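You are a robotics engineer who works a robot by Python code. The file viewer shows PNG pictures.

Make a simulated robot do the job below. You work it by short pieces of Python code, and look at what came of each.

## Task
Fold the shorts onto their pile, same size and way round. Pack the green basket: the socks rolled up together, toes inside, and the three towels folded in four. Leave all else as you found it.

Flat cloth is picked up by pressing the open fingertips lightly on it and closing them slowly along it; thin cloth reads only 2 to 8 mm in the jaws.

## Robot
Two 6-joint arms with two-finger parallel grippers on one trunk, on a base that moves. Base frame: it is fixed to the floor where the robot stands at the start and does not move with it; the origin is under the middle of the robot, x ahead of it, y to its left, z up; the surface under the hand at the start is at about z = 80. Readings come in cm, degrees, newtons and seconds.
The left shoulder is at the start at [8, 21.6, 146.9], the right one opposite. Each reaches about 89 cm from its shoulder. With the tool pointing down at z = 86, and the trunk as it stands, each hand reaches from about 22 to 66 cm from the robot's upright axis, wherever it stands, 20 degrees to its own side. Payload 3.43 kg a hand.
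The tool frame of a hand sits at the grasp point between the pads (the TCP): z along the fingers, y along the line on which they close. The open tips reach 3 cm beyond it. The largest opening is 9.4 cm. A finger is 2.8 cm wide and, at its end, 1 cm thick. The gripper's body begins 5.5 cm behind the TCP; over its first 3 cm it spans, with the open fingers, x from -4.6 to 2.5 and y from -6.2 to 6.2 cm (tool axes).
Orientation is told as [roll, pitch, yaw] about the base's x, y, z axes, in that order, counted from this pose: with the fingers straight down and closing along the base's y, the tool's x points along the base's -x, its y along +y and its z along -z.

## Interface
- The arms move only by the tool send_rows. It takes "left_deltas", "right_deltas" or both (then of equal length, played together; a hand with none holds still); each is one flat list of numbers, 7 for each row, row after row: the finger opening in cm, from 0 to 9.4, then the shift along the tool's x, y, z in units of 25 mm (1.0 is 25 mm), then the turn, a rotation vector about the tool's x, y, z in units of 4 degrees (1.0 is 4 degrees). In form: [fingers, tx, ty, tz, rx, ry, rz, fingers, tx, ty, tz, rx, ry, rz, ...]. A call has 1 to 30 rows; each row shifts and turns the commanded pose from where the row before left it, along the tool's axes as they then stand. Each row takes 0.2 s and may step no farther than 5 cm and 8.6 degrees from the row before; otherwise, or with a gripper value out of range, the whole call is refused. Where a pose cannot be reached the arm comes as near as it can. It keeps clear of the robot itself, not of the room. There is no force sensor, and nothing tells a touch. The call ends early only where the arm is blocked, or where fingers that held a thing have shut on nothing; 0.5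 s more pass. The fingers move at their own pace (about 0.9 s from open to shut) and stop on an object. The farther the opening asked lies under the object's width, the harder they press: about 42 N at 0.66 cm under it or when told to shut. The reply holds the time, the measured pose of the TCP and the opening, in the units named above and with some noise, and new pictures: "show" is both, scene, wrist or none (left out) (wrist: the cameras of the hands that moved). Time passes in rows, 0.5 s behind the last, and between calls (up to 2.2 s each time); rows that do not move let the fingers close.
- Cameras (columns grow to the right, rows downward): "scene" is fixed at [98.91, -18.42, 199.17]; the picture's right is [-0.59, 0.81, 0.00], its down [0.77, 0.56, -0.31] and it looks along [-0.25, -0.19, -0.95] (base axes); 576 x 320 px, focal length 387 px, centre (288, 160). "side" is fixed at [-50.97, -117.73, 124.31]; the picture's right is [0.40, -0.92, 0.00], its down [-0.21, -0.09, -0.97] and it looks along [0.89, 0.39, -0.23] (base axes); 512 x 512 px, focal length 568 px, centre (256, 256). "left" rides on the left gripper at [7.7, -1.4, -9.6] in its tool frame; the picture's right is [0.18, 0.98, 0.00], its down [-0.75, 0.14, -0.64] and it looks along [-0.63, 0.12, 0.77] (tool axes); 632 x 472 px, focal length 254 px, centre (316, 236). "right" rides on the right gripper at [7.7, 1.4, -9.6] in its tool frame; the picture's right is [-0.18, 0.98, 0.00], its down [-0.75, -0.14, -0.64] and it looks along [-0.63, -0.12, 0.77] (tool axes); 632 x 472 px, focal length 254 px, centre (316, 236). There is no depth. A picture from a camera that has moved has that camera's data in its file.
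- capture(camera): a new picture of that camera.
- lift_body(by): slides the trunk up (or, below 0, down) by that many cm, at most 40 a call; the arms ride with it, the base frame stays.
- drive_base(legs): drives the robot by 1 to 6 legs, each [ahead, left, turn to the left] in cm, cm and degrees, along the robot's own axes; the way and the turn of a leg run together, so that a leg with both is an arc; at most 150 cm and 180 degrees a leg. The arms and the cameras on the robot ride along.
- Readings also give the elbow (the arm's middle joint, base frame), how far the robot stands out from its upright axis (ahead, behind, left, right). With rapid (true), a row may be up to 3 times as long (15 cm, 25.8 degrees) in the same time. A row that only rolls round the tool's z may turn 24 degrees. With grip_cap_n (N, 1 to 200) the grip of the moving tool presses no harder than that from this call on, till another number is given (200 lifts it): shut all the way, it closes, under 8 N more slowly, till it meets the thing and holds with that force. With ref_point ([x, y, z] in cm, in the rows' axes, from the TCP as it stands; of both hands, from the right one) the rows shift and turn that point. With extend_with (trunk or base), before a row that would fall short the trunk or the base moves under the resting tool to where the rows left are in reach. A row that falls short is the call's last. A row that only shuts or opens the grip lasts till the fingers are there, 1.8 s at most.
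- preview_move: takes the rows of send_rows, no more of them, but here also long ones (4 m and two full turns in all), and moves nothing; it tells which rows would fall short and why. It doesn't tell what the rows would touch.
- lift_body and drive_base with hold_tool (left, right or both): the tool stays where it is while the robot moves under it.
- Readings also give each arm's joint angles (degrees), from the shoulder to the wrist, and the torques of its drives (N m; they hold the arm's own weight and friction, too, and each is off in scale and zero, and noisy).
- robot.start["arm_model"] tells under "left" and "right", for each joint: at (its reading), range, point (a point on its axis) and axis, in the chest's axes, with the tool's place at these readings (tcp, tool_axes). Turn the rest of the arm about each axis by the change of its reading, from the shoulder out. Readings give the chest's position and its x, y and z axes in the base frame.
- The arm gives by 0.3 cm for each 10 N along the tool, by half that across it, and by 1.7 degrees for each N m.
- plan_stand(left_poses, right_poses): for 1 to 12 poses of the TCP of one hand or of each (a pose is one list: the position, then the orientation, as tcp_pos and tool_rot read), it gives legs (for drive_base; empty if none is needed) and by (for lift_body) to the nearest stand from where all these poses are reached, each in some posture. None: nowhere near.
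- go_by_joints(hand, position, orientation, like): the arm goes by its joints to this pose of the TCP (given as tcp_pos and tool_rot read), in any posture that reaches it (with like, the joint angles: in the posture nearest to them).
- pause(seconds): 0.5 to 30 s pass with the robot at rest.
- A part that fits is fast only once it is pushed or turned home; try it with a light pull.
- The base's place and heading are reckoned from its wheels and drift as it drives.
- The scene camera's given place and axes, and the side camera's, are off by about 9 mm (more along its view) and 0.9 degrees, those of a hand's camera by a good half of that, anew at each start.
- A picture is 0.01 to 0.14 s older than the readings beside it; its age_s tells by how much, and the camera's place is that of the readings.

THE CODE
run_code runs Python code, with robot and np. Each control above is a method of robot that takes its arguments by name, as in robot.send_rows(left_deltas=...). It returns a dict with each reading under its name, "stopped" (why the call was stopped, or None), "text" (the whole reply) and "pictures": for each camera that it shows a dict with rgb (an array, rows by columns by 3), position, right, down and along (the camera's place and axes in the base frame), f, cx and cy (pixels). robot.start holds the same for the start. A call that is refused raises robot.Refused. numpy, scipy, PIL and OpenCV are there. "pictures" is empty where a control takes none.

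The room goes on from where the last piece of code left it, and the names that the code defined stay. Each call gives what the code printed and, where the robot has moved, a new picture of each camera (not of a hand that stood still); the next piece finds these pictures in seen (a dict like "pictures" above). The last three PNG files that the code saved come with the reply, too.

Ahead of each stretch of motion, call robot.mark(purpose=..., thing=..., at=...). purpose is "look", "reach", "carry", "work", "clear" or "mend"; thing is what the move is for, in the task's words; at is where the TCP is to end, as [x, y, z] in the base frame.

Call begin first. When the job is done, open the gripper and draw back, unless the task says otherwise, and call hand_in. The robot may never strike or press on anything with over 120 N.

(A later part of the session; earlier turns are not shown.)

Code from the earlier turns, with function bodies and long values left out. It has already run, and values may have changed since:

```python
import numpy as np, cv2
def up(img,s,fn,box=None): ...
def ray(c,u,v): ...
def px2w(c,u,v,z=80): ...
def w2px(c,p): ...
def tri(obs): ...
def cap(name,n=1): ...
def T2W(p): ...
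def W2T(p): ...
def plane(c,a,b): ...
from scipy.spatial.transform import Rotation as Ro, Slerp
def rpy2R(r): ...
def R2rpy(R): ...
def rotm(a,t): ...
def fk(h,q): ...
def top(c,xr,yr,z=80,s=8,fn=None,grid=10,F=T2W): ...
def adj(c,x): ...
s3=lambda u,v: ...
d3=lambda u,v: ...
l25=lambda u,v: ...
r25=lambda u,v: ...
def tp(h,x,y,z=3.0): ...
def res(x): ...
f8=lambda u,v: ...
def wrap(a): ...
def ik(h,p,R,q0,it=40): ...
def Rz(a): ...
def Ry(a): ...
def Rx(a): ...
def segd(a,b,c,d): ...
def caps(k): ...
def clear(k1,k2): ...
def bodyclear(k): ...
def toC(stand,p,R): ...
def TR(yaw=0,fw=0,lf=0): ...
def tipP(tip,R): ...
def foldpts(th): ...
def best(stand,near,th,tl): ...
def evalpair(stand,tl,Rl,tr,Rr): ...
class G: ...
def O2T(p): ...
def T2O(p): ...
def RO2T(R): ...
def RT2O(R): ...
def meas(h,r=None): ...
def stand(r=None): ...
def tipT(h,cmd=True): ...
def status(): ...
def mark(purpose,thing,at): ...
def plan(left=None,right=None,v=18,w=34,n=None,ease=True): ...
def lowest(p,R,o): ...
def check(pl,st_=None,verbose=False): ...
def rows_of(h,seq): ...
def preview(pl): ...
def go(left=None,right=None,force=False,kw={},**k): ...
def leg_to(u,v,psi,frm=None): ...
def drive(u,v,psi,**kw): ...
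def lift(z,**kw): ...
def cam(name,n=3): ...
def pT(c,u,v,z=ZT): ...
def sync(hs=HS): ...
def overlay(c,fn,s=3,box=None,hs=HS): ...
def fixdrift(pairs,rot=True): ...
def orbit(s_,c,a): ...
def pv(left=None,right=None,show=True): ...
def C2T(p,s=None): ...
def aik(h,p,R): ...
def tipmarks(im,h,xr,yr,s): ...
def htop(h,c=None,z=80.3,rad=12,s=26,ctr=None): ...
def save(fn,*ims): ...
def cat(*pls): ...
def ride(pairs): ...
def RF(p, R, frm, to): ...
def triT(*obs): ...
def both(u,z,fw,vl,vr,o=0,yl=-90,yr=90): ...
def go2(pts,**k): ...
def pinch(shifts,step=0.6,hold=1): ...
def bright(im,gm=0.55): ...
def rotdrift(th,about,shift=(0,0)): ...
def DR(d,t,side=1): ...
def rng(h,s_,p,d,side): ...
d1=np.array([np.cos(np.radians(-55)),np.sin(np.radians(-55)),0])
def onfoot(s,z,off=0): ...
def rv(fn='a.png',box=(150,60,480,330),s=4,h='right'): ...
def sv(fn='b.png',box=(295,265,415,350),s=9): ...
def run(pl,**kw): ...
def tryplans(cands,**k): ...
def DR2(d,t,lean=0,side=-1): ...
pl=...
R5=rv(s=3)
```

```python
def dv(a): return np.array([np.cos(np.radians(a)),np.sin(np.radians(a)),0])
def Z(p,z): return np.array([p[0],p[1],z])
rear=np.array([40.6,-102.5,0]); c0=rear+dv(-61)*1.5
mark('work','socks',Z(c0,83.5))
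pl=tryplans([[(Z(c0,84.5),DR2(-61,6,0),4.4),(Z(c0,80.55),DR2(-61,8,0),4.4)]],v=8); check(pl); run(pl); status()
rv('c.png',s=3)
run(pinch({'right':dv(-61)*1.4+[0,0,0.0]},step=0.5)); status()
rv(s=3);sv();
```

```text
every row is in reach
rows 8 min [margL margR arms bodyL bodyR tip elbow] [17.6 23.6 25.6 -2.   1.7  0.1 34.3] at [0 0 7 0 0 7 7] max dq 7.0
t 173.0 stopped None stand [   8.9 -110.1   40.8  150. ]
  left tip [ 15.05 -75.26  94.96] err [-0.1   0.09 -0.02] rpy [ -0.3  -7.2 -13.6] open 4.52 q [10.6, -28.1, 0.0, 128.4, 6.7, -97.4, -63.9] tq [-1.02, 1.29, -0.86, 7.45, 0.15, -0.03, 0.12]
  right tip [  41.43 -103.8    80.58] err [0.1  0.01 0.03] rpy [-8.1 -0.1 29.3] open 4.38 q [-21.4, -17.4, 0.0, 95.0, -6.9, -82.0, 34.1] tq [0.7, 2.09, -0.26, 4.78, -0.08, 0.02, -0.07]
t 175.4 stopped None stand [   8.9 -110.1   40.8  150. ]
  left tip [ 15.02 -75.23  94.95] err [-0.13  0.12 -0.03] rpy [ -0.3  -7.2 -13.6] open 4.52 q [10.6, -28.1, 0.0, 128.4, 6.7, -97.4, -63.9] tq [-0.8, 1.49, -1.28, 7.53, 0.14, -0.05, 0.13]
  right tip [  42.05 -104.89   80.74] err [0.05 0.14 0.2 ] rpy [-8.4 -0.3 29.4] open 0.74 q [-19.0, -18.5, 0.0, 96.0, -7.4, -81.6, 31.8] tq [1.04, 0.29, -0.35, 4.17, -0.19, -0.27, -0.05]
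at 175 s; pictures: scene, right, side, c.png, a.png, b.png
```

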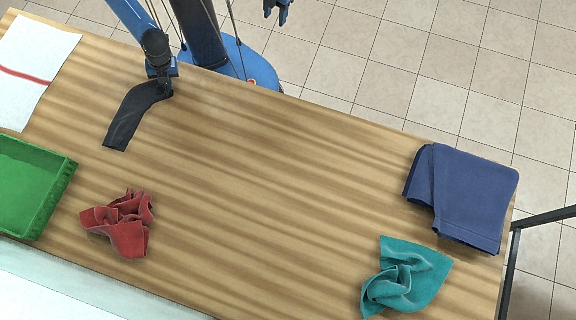

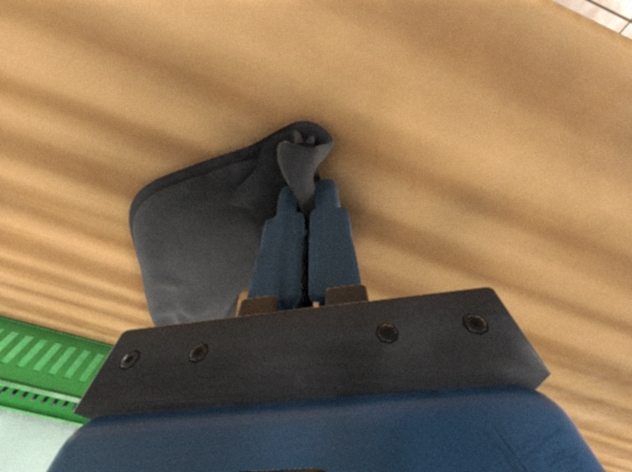

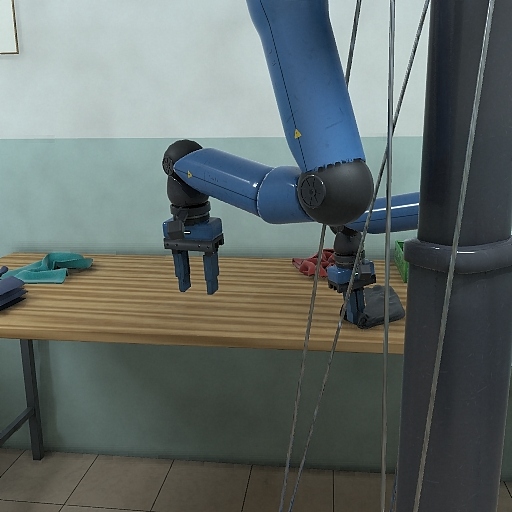

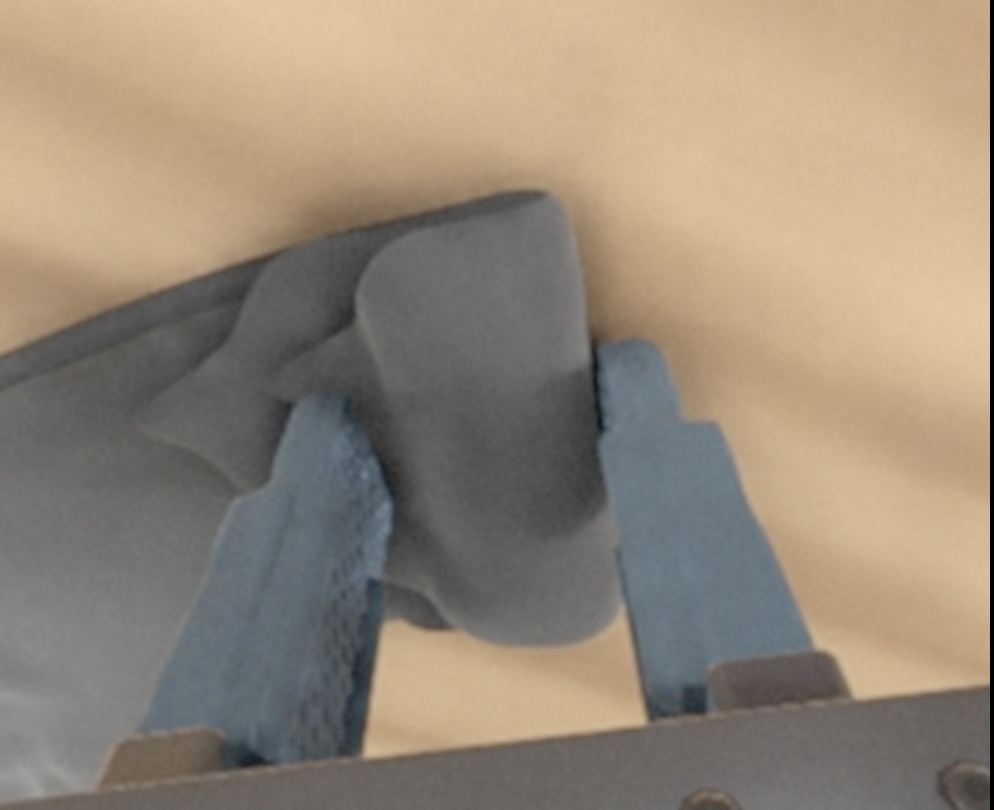

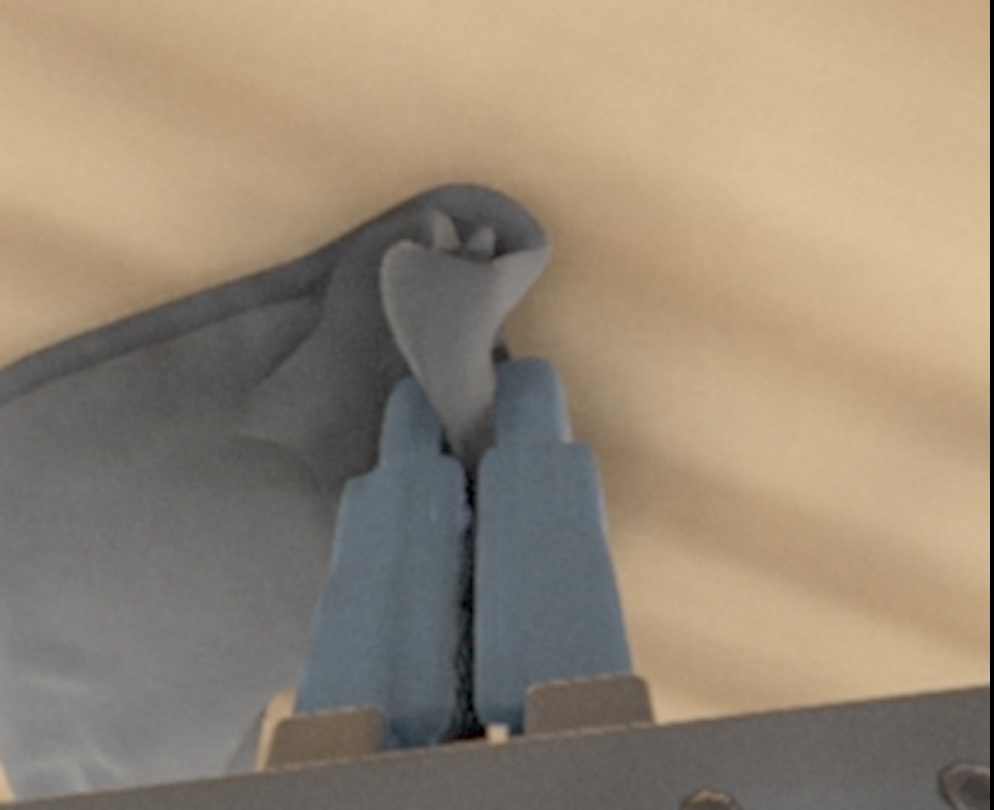

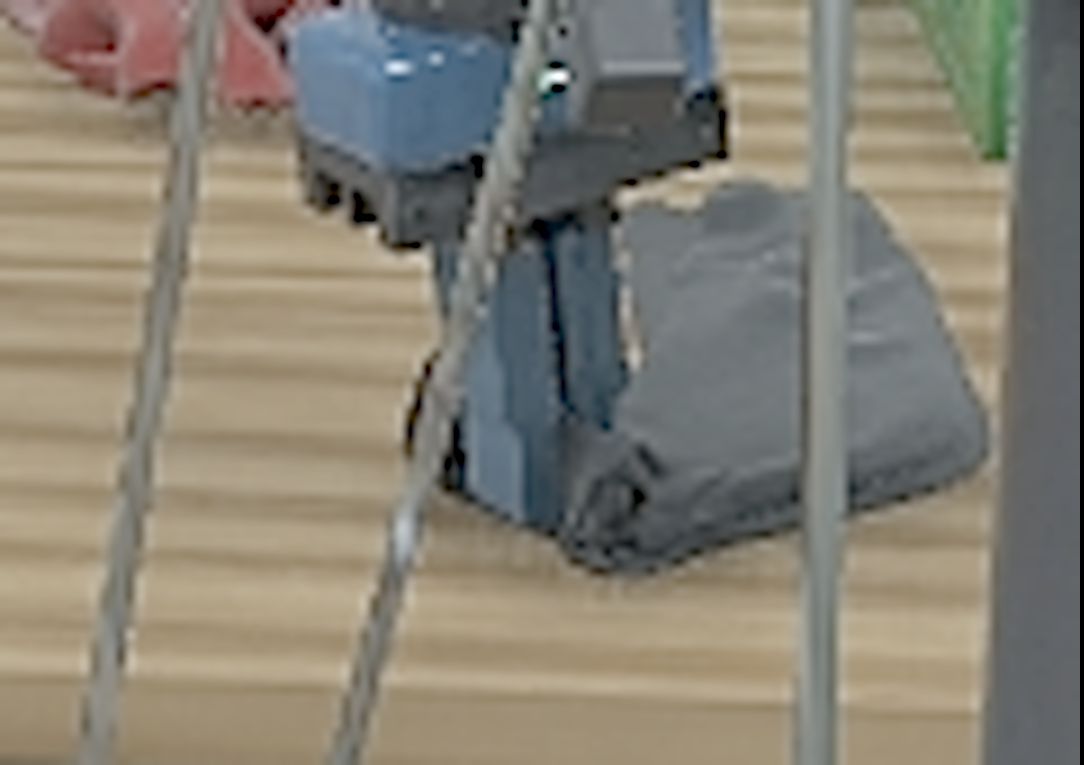

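```python
c1=Z(tipT('right')[0],0)
pl=tryplans([[(Z(c1+dv(-50)*0.8,82.8),DR2(-58,-2,l*.3),0),(Z(c1+dv(-49)*2.6,84.7),DR2(-52,-18,l*.7),0),(Z(c1+dv(-48)*5,84.6),DR2(-45,-36,l),0)] for l in (3,7,11)],v=7); check(pl); run(pl); status()
rv(s=3);sv();
```

```text
every row is in reach
rows 10 min [margL margR arms bodyL bodyR tip elbow] [17.6 12.3 27.4 -2.  -1.4  0.9 33.7] at [0 9 6 0 5 0 9] max dq 11.0
t 177.8 stopped None stand [   9.  -110.1   40.8  150. ]
  left tip [ 15.07 -75.25  94.96] err [-0.08  0.1  -0.02] rpy [ -0.3  -7.2 -13.6] open 4.52 q [10.6, -28.1, 0.0, 128.4, 6.7, -97.4, -63.9] tq [-1.35, 1.75, -1.17, 7.75, 0.14, 0.01, 0.16]
  right tip [  45.46 -108.69   84.69] err [0.11 0.06 0.09] rpy [35.9  2.9 45.2] open 0.72 q [33.4, -11.1, 0.0, 89.5, 26.7, -102.8, -36.6] tq [0.19, 3.41, -0.21, 4.73, 0.52, -0.62, 0.01]
at 178 s; pictures: scene, right, side, a.png, b.png
```

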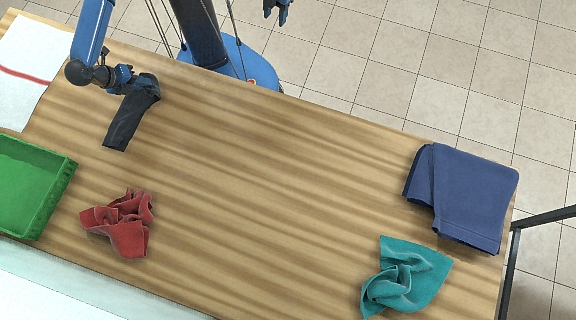

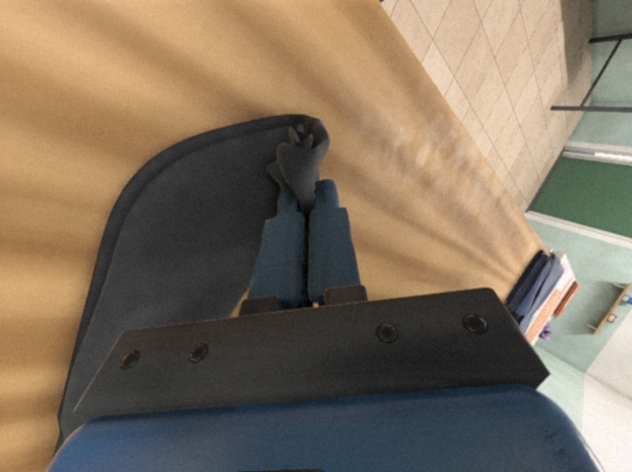

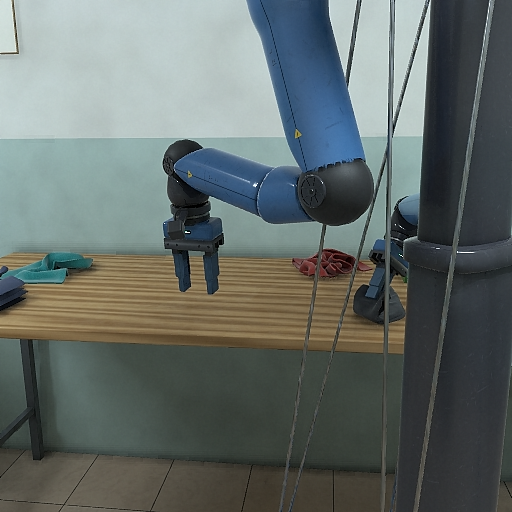

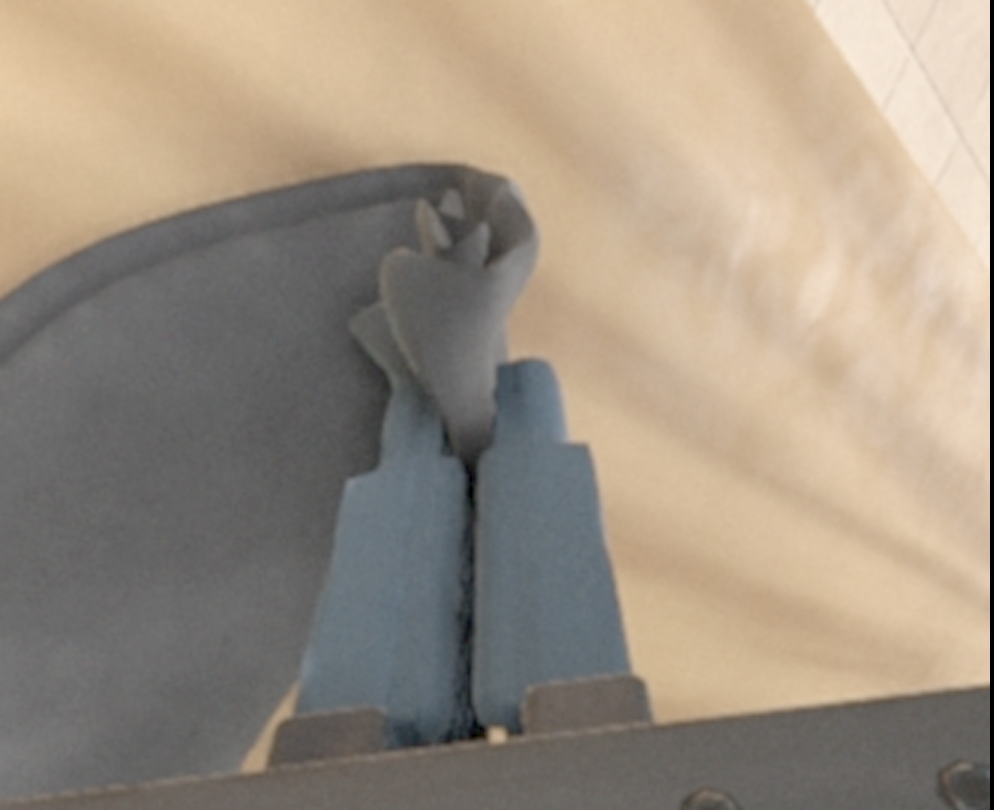

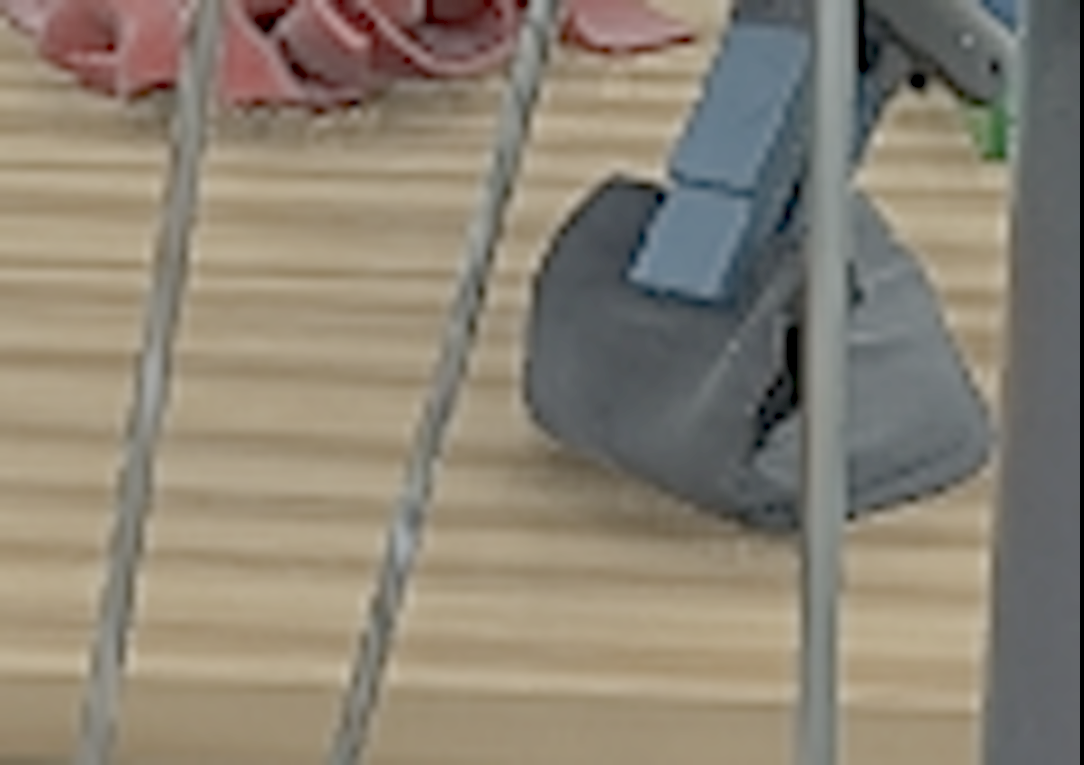

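```python
e1=c1+dv(-46)*8.3
pl=tryplans([[(Z(c1+dv(-47)*7,83.6),DR2(-40,-47,l),0),(Z(e1,82.5),DR2(-36,-54,l),0)] for l in (3,0,7)],v=7); check(pl); run(pl); status()
rv('c.png',s=3)
pl=tryplans([[(Z(e1-dv(-36)*0.1,83.3),DR2(-36,-54,3),2.4),(Z(e1+dv(-36)*3.2,85.3),DR2(-36,-48,l),2.6),(Z(e1+dv(-36)*2,88),DR2(-36,-24,l),5),(Z(e1-dv(-36)*1,88),DR2(-34,0,l*0.3),7)] for l in (3,7,11)],v=10); check(pl); run(pl); status()
R5=rv(s=3); save('b.png',bright(htop('right',R5,rad=13,s=26,z=82)),bright(top(cam('scene'),(35,75),(-128,-95),z=82,s=17,grid=5)))
```

```text
every row is in reach
rows 6 min [margL margR arms bodyL bodyR tip elbow] [17.6  6.  30.  -2.   2.2  1.6 33.6] at [0 3 0 0 0 5 1] max dq 9.0
t 179.3 stopped None stand [   8.9 -110.1   40.8  150. ]
  left tip [ 15.05 -75.25  94.96] err [-0.1   0.1  -0.02] rpy [ -0.3  -7.2 -13.6] open 4.52 q [10.6, -28.1, 0.0, 128.4, 6.7, -97.4, -63.9] tq [-1.41, 1.98, -1.2, 7.49, 0.19, -0.04, 0.14]
  right tip [  47.88 -110.99   82.56] err [0.11 0.02 0.06] rpy [53.9  2.9 53.9] open 0.72 q [41.5, 7.2, 0.0, 55.0, 28.0, -108.9, -55.5] tq [0.14, 6.2, -0.17, 3.97, 0.39, -1.22, 0.02]
every row is in reach
rows 13 min [margL margR arms bodyL bodyR tip elbow] [17.6  1.  27.6 -2.  -1.2  1.5 33.6] at [ 0  4 10  0 10  1  6] max dq 10.0
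t 183.6 stopped None stand [   9.  -110.1   40.8  150. ]
  left tip [ 15.06 -75.25  94.96] err [-0.09  0.1  -0.02] rpy [ -0.3  -7.2 -13.6] open 4.52 q [10.6, -28.1, 0.0, 128.4, 6.7, -97.4, -63.9] tq [-0.95, 1.06, -0.76, 7.82, 0.24, 0.02, 0.1]
  right tip [  47.   -110.37   88.1 ] err [0.04 0.05 0.1 ] rpy [-0.4  0.8 56. ] open 6.91 q [8.8, -22.8, 0.0, 113.1, -0.6, -90.9, -24.1] tq [0.79, 1.22, -0.25, 5.56, 0.04, 0.01, -0.07]
at 184 s; pictures: scene, right, side, c.png, a.png, b.png
```

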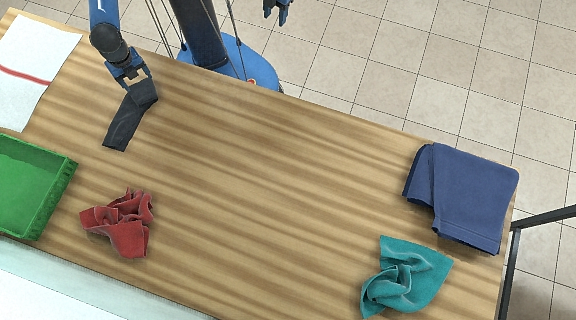

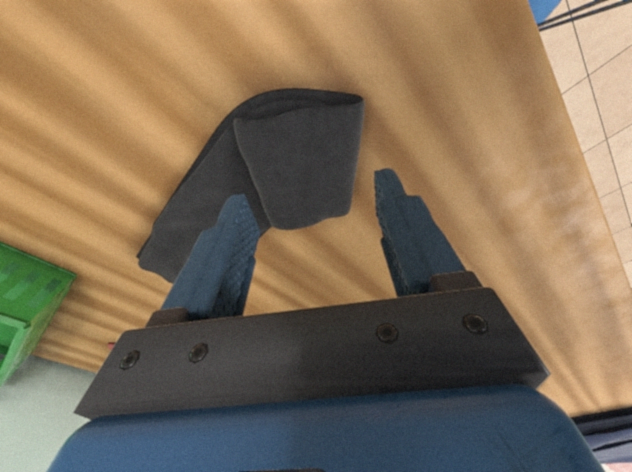

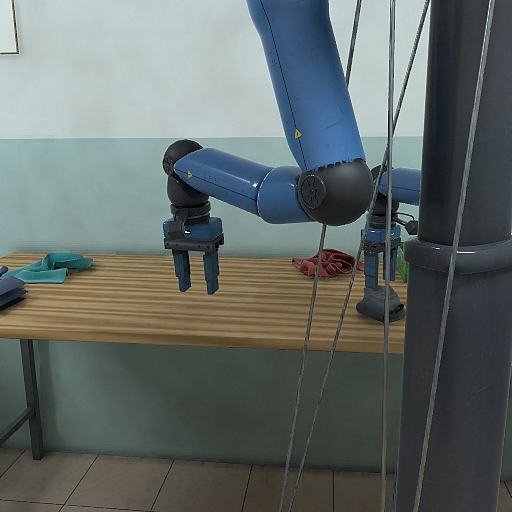

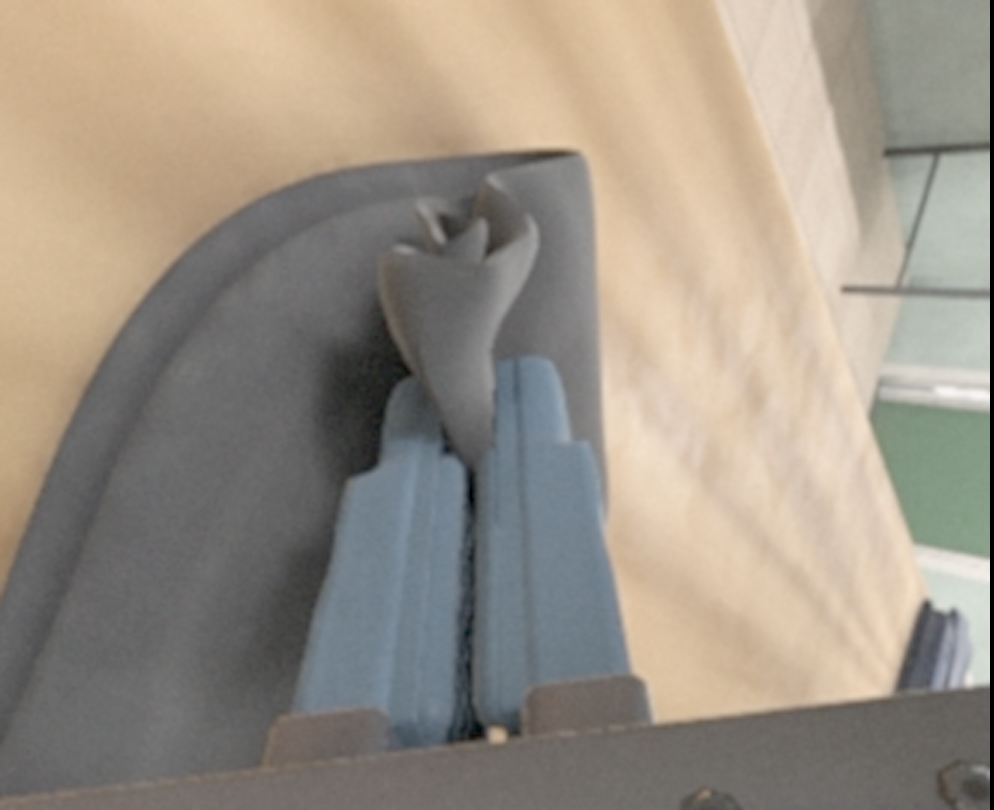

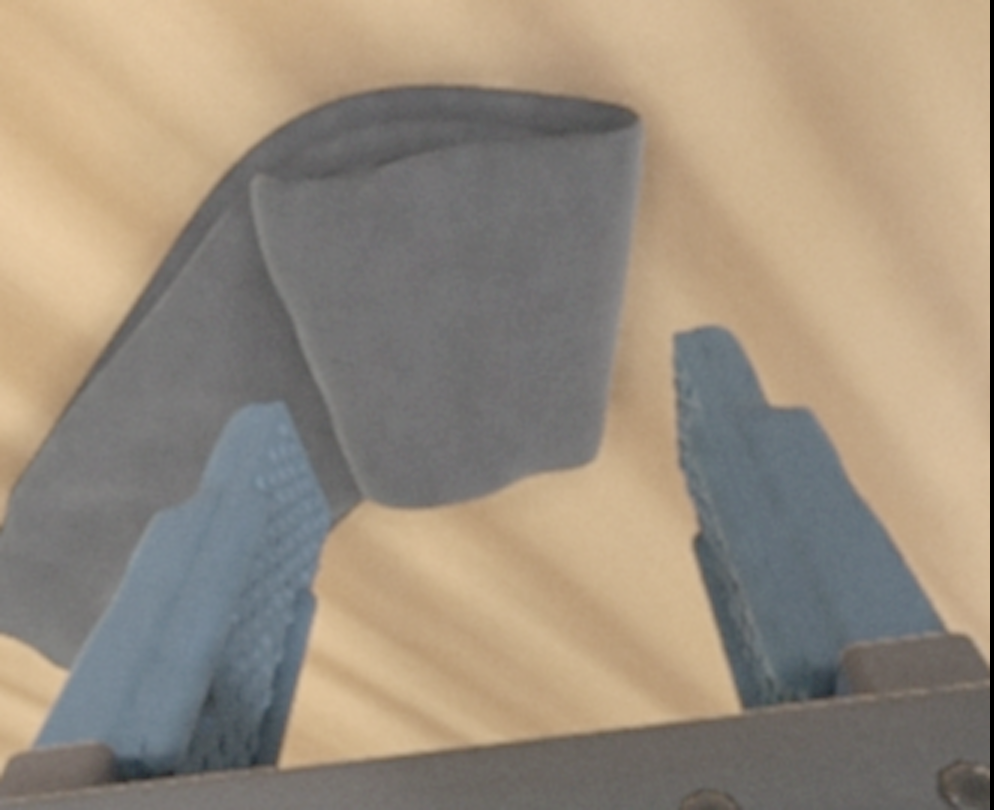

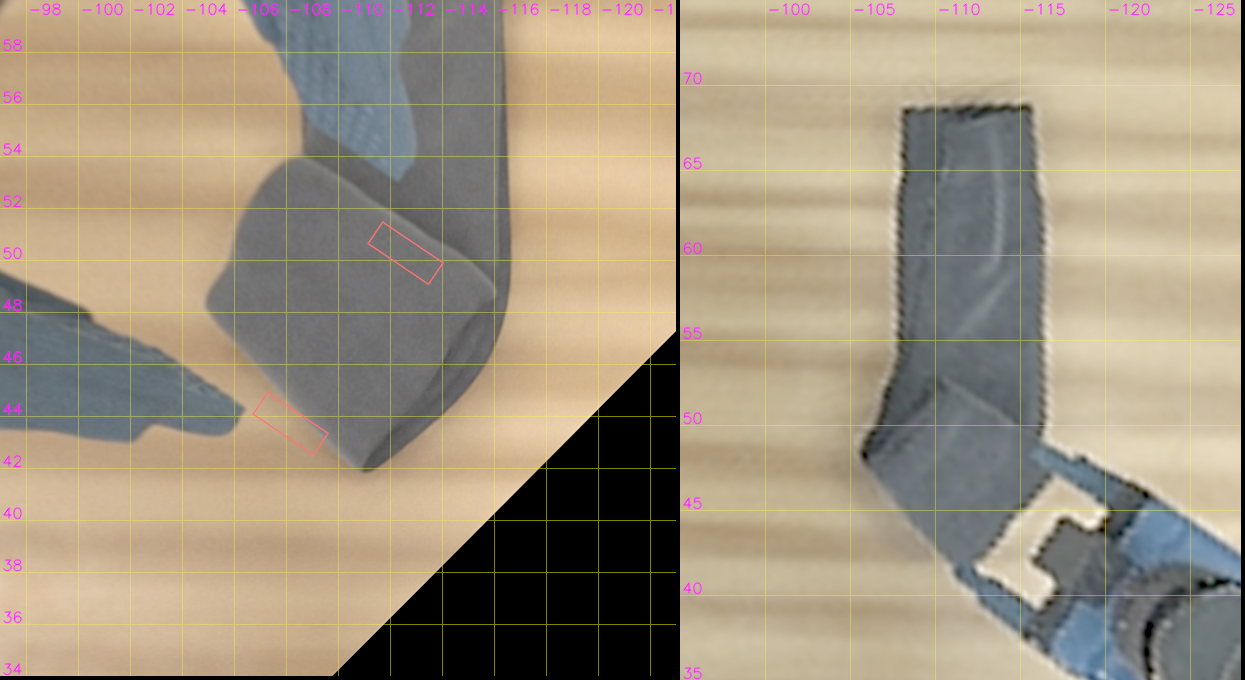

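```python
rear=np.array([45.0,-108.0,0]); c0=rear+dv(-40)*1.7
pl=tryplans([[(Z(c0,85.5),DR2(-40,9,0),4.9),(Z(c0,80.85),DR2(-41,12,0),4.9)]],v=8); check(pl); run(pl); status()
run(pinch({'right':dv(-41)*1.5+[0,0,0.15]},step=0.5)); status()
rv('c.png',s=3)
c1=Z(tipT('right')[0],0)
pl=tryplans([[(Z(c1+dv(-25)*0.9,83.6),DR2(-37,0,l*.3),0),(Z(c1+dv(-20)*2.9,85.8),DR2(-28,-16,l*.7),0),(Z(c1+dv(-17)*6,85.8),DR2(-16,-32,l),0)] for l in (0,4,8)],v=7); check(pl); run(pl); status()
rv(s=3);sv();
```

```text
every row is in reach
rows 7 min [margL margR arms bodyL bodyR tip elbow] [17.6 25.7 28.7 -2.  -0.6  0.1 34.8] at [0 0 0 0 0 6 6] max dq 9.0
t 185.4 stopped None stand [   8.9 -110.1   40.8  150. ]
  left tip [ 15.05 -75.24  94.96] err [-0.1   0.11 -0.02] rpy [ -0.3  -7.2 -13.6] open 4.52 q [10.6, -28.1, 0.0, 128.3, 6.7, -97.4, -63.9] tq [-0.78, 1.44, -0.81, 7.66, 0.22, 0.05, 0.12]
  right tip [  46.33 -109.03   80.99] err [0.03 0.07 0.14] rpy [-12.1  -0.3  49.1] open 4.92 q [-8.0, -21.2, 0.0, 98.0, -12.5, -76.7, 2.5] tq [-0.23, 0.13, -0.24, 4.77, -0.09, -0.16, 0.01]
t 187.7 stopped None stand [   8.9 -110.1   40.8  150. ]
  left tip [ 15.01 -75.24  94.96] err [-0.14  0.11 -0.02] rpy [ -0.3  -7.2 -13.6] open 4.52 q [10.6, -28.1, 0.0, 128.4, 6.7, -97.4, -63.9] tq [-1.07, 1.51, -1.37, 7.58, 0.18, 0.06, 0.19]
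  right tip [  47.46 -109.99   81.17] err [0.02 0.09 0.18] rpy [-12.2  -0.3  49.1] open 0.87 q [-3.8, -21.2, 0.0, 98.2, -12.5, -76.1, -1.6] tq [0.78, 0.35, -0.21, 4.2, -0.23, -0.11, -0.05]
every row is in reach
rows 10 min [margL margR arms bodyL bodyR tip elbow] [17.6  4.5 28.  -2.  -0.7  1.3 33.6] at [0 9 3 0 3 0 6] max dq 10.0
t 190.2 stopped None stand [   9.  -110.1   40.8  150. ]
  left tip [ 15.06 -75.25  94.96] err [-0.09  0.1  -0.02] rpy [ -0.3  -7.2 -13.6] open 4.52 q [10.6, -28.1, 0.0, 128.4, 6.7, -97.4, -63.9] tq [-1.96, 1.47, -0.8, 7.44, 0.18, 0.02, 0.09]
  right tip [  53.21 -111.73   85.87] err [0.04 0.1  0.07] rpy [31.6  0.1 74.3] open 0.82 q [31.1, 3.0, 0.0, 79.0, 13.9, -110.6, -63.0] tq [-0.27, 6.5, -0.1, 5.08, 0.16, -0.84, -0.1]
at 191 s; pictures: scene, right, side, c.png, a.png, b.png
```

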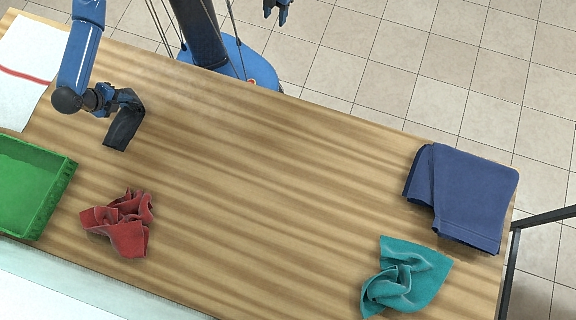

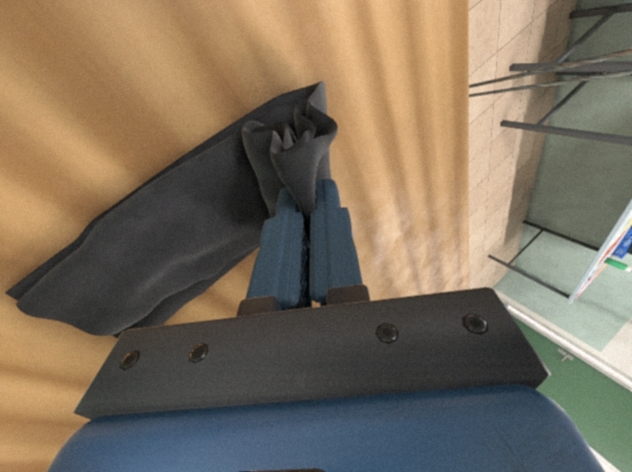

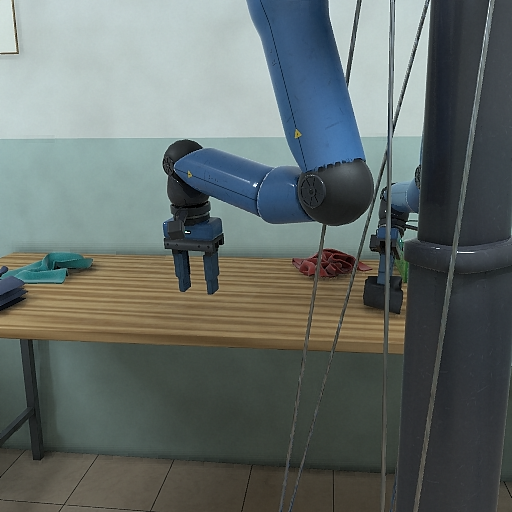

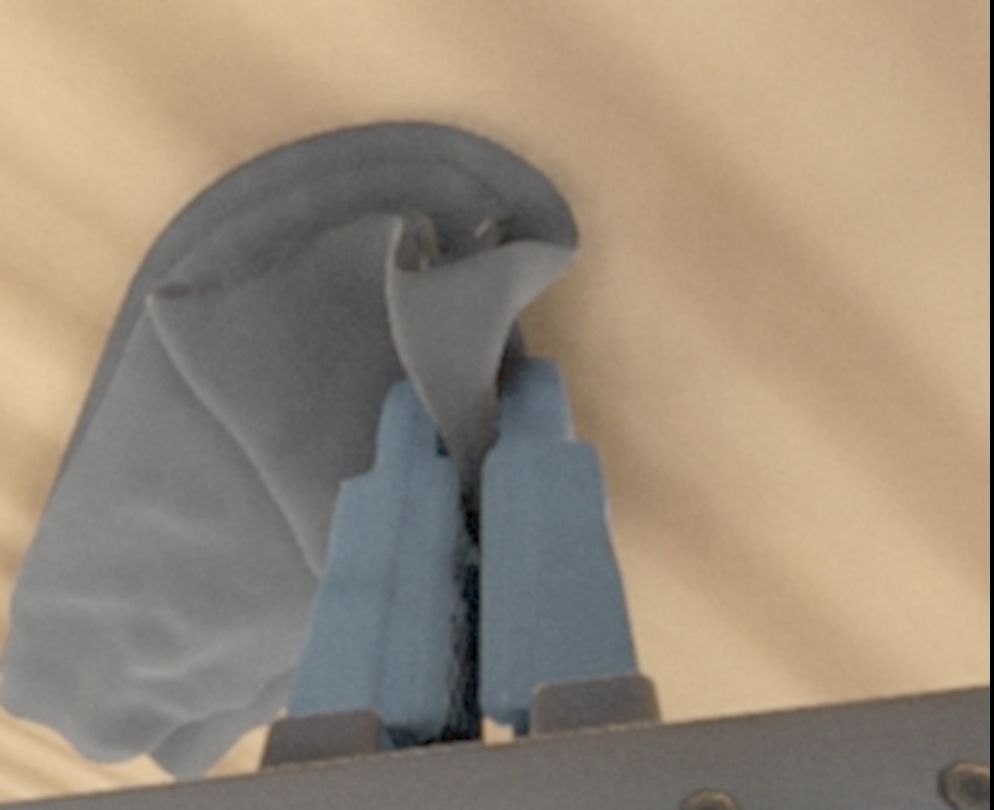

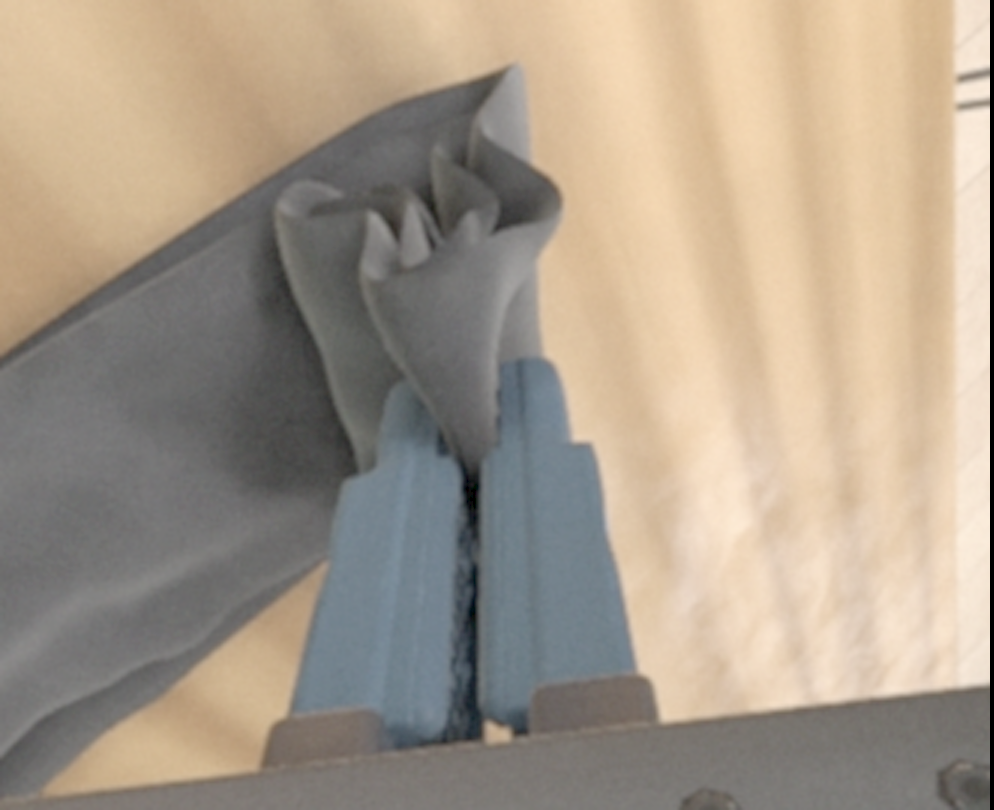

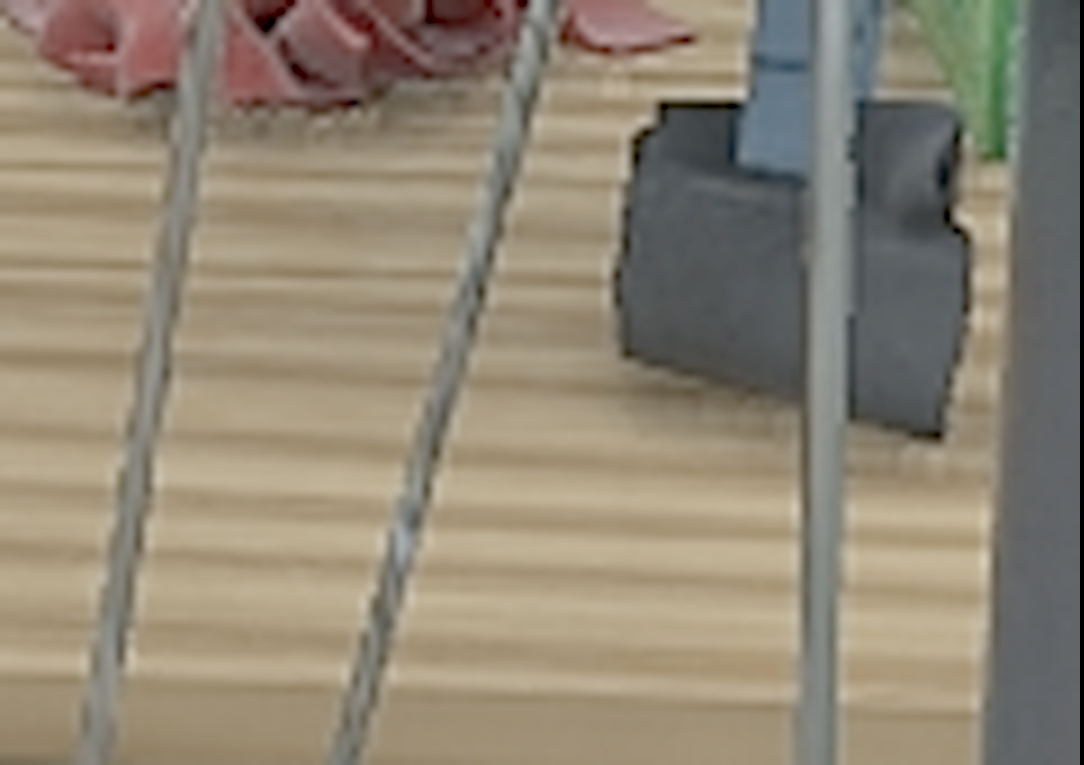

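```python
print(status())
```

```text
t 190.2 stopped None stand [   9.  -110.1   40.8  150. ]
  left tip [ 15.06 -75.25  94.96] err [-0.09  0.1  -0.02] rpy [ -0.3  -7.2 -13.6] open 4.52 q [10.6, -28.1, 0.0, 128.4, 6.7, -97.4, -63.9] tq [-1.96, 1.47, -0.8, 7.44, 0.18, 0.02, 0.09]
  right tip [  53.21 -111.73   85.87] err [0.04 0.1  0.07] rpy [31.6  0.1 74.3] open 0.82 q [31.1, 3.0, 0.0, 79.0, 13.9, -110.6, -63.0] tq [-0.27, 6.5, -0.1, 5.08, 0.16, -0.84, -0.1]
None
at 191 s; pictures: none, as the robot has not moved
```

```python
c=cam('right'); save('a.png',bright(cv2.resize(c['rgb'],None,fx=2,fy=2,interpolation=cv2.INTER_CUBIC)))
cs=cam('scene',5); save('b.png',bright(cv2.resize(cs['rgb'],None,fx=2.4,fy=2.4,interpolation=cv2.INTER_CUBIC)))
cd=sv('c.png')
```

```text
at 191 s; pictures: a.png, b.png, c.png
```

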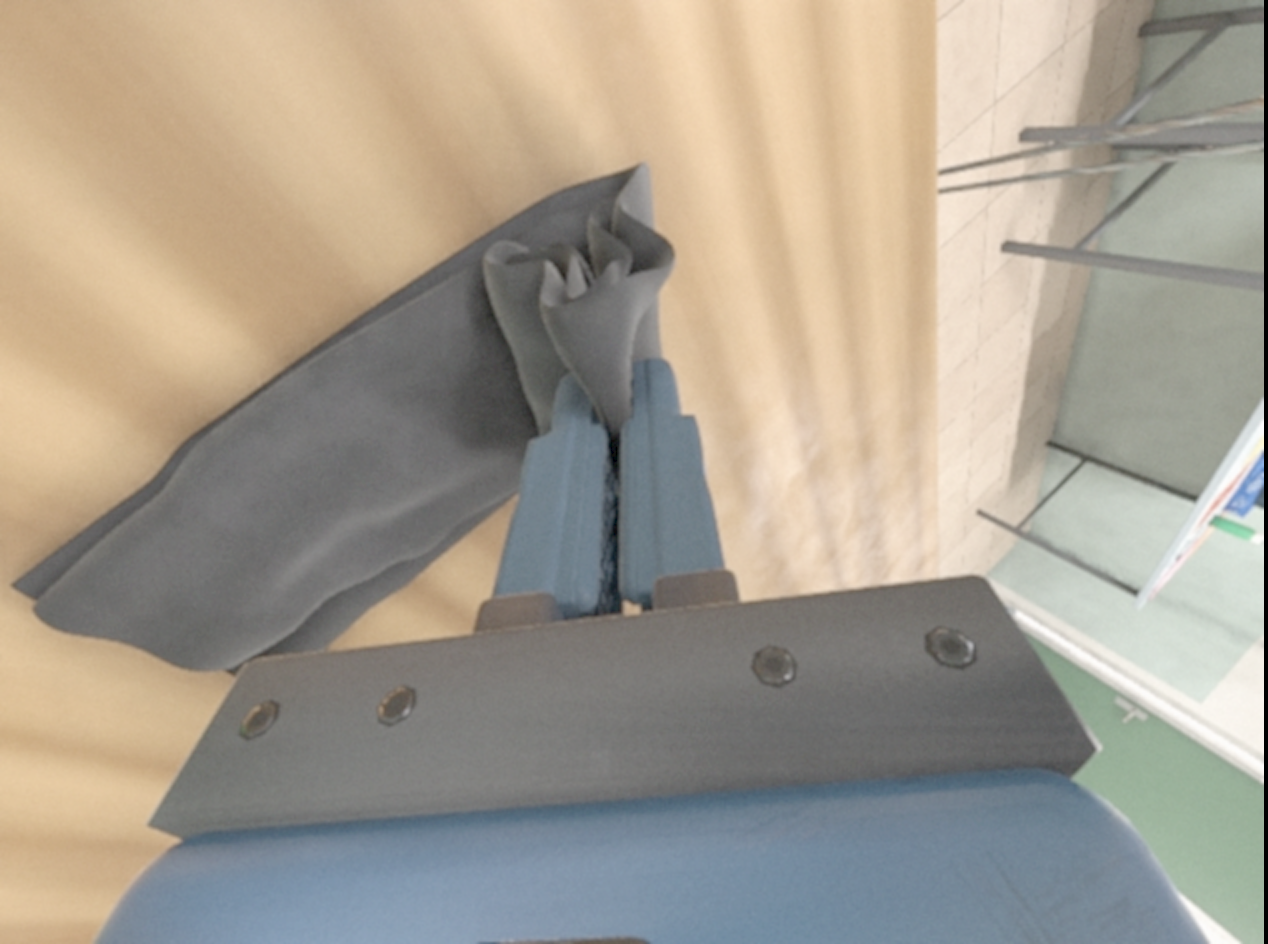

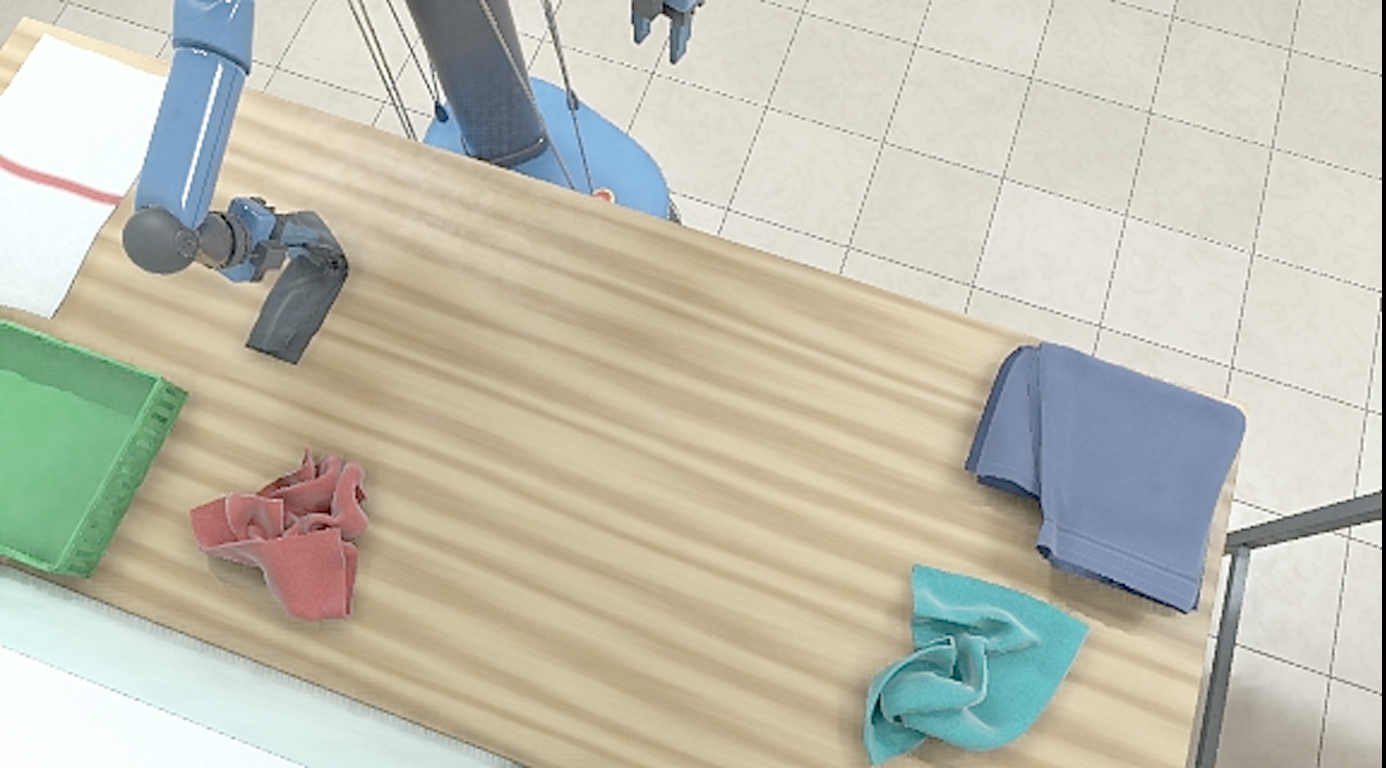

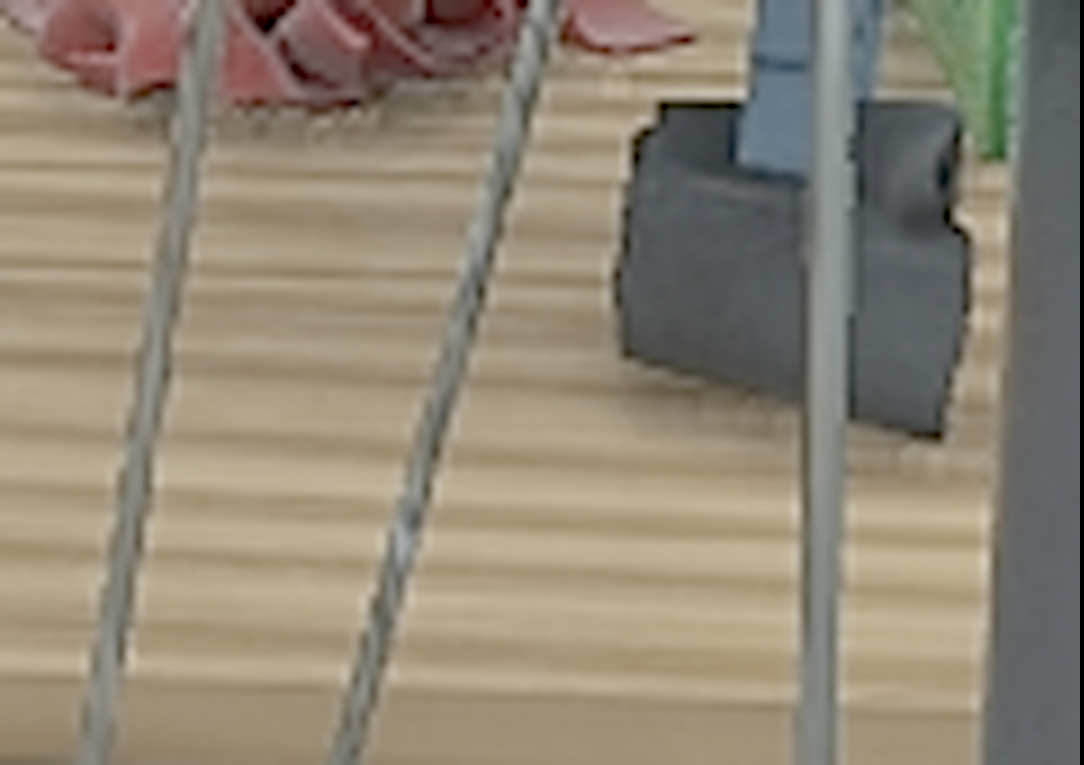

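```python
c=rv('a.png',box=(200,60,380,240),s=6)
top(cs,(42,74),(-124,-100),z=80.3,s=30,fn='b.png',grid=2)
top(c,(42,74),(-124,-100),z=80.3,s=30,fn='c.png',grid=2)
```

```text
at 191 s; pictures: a.png, b.png, c.png
```

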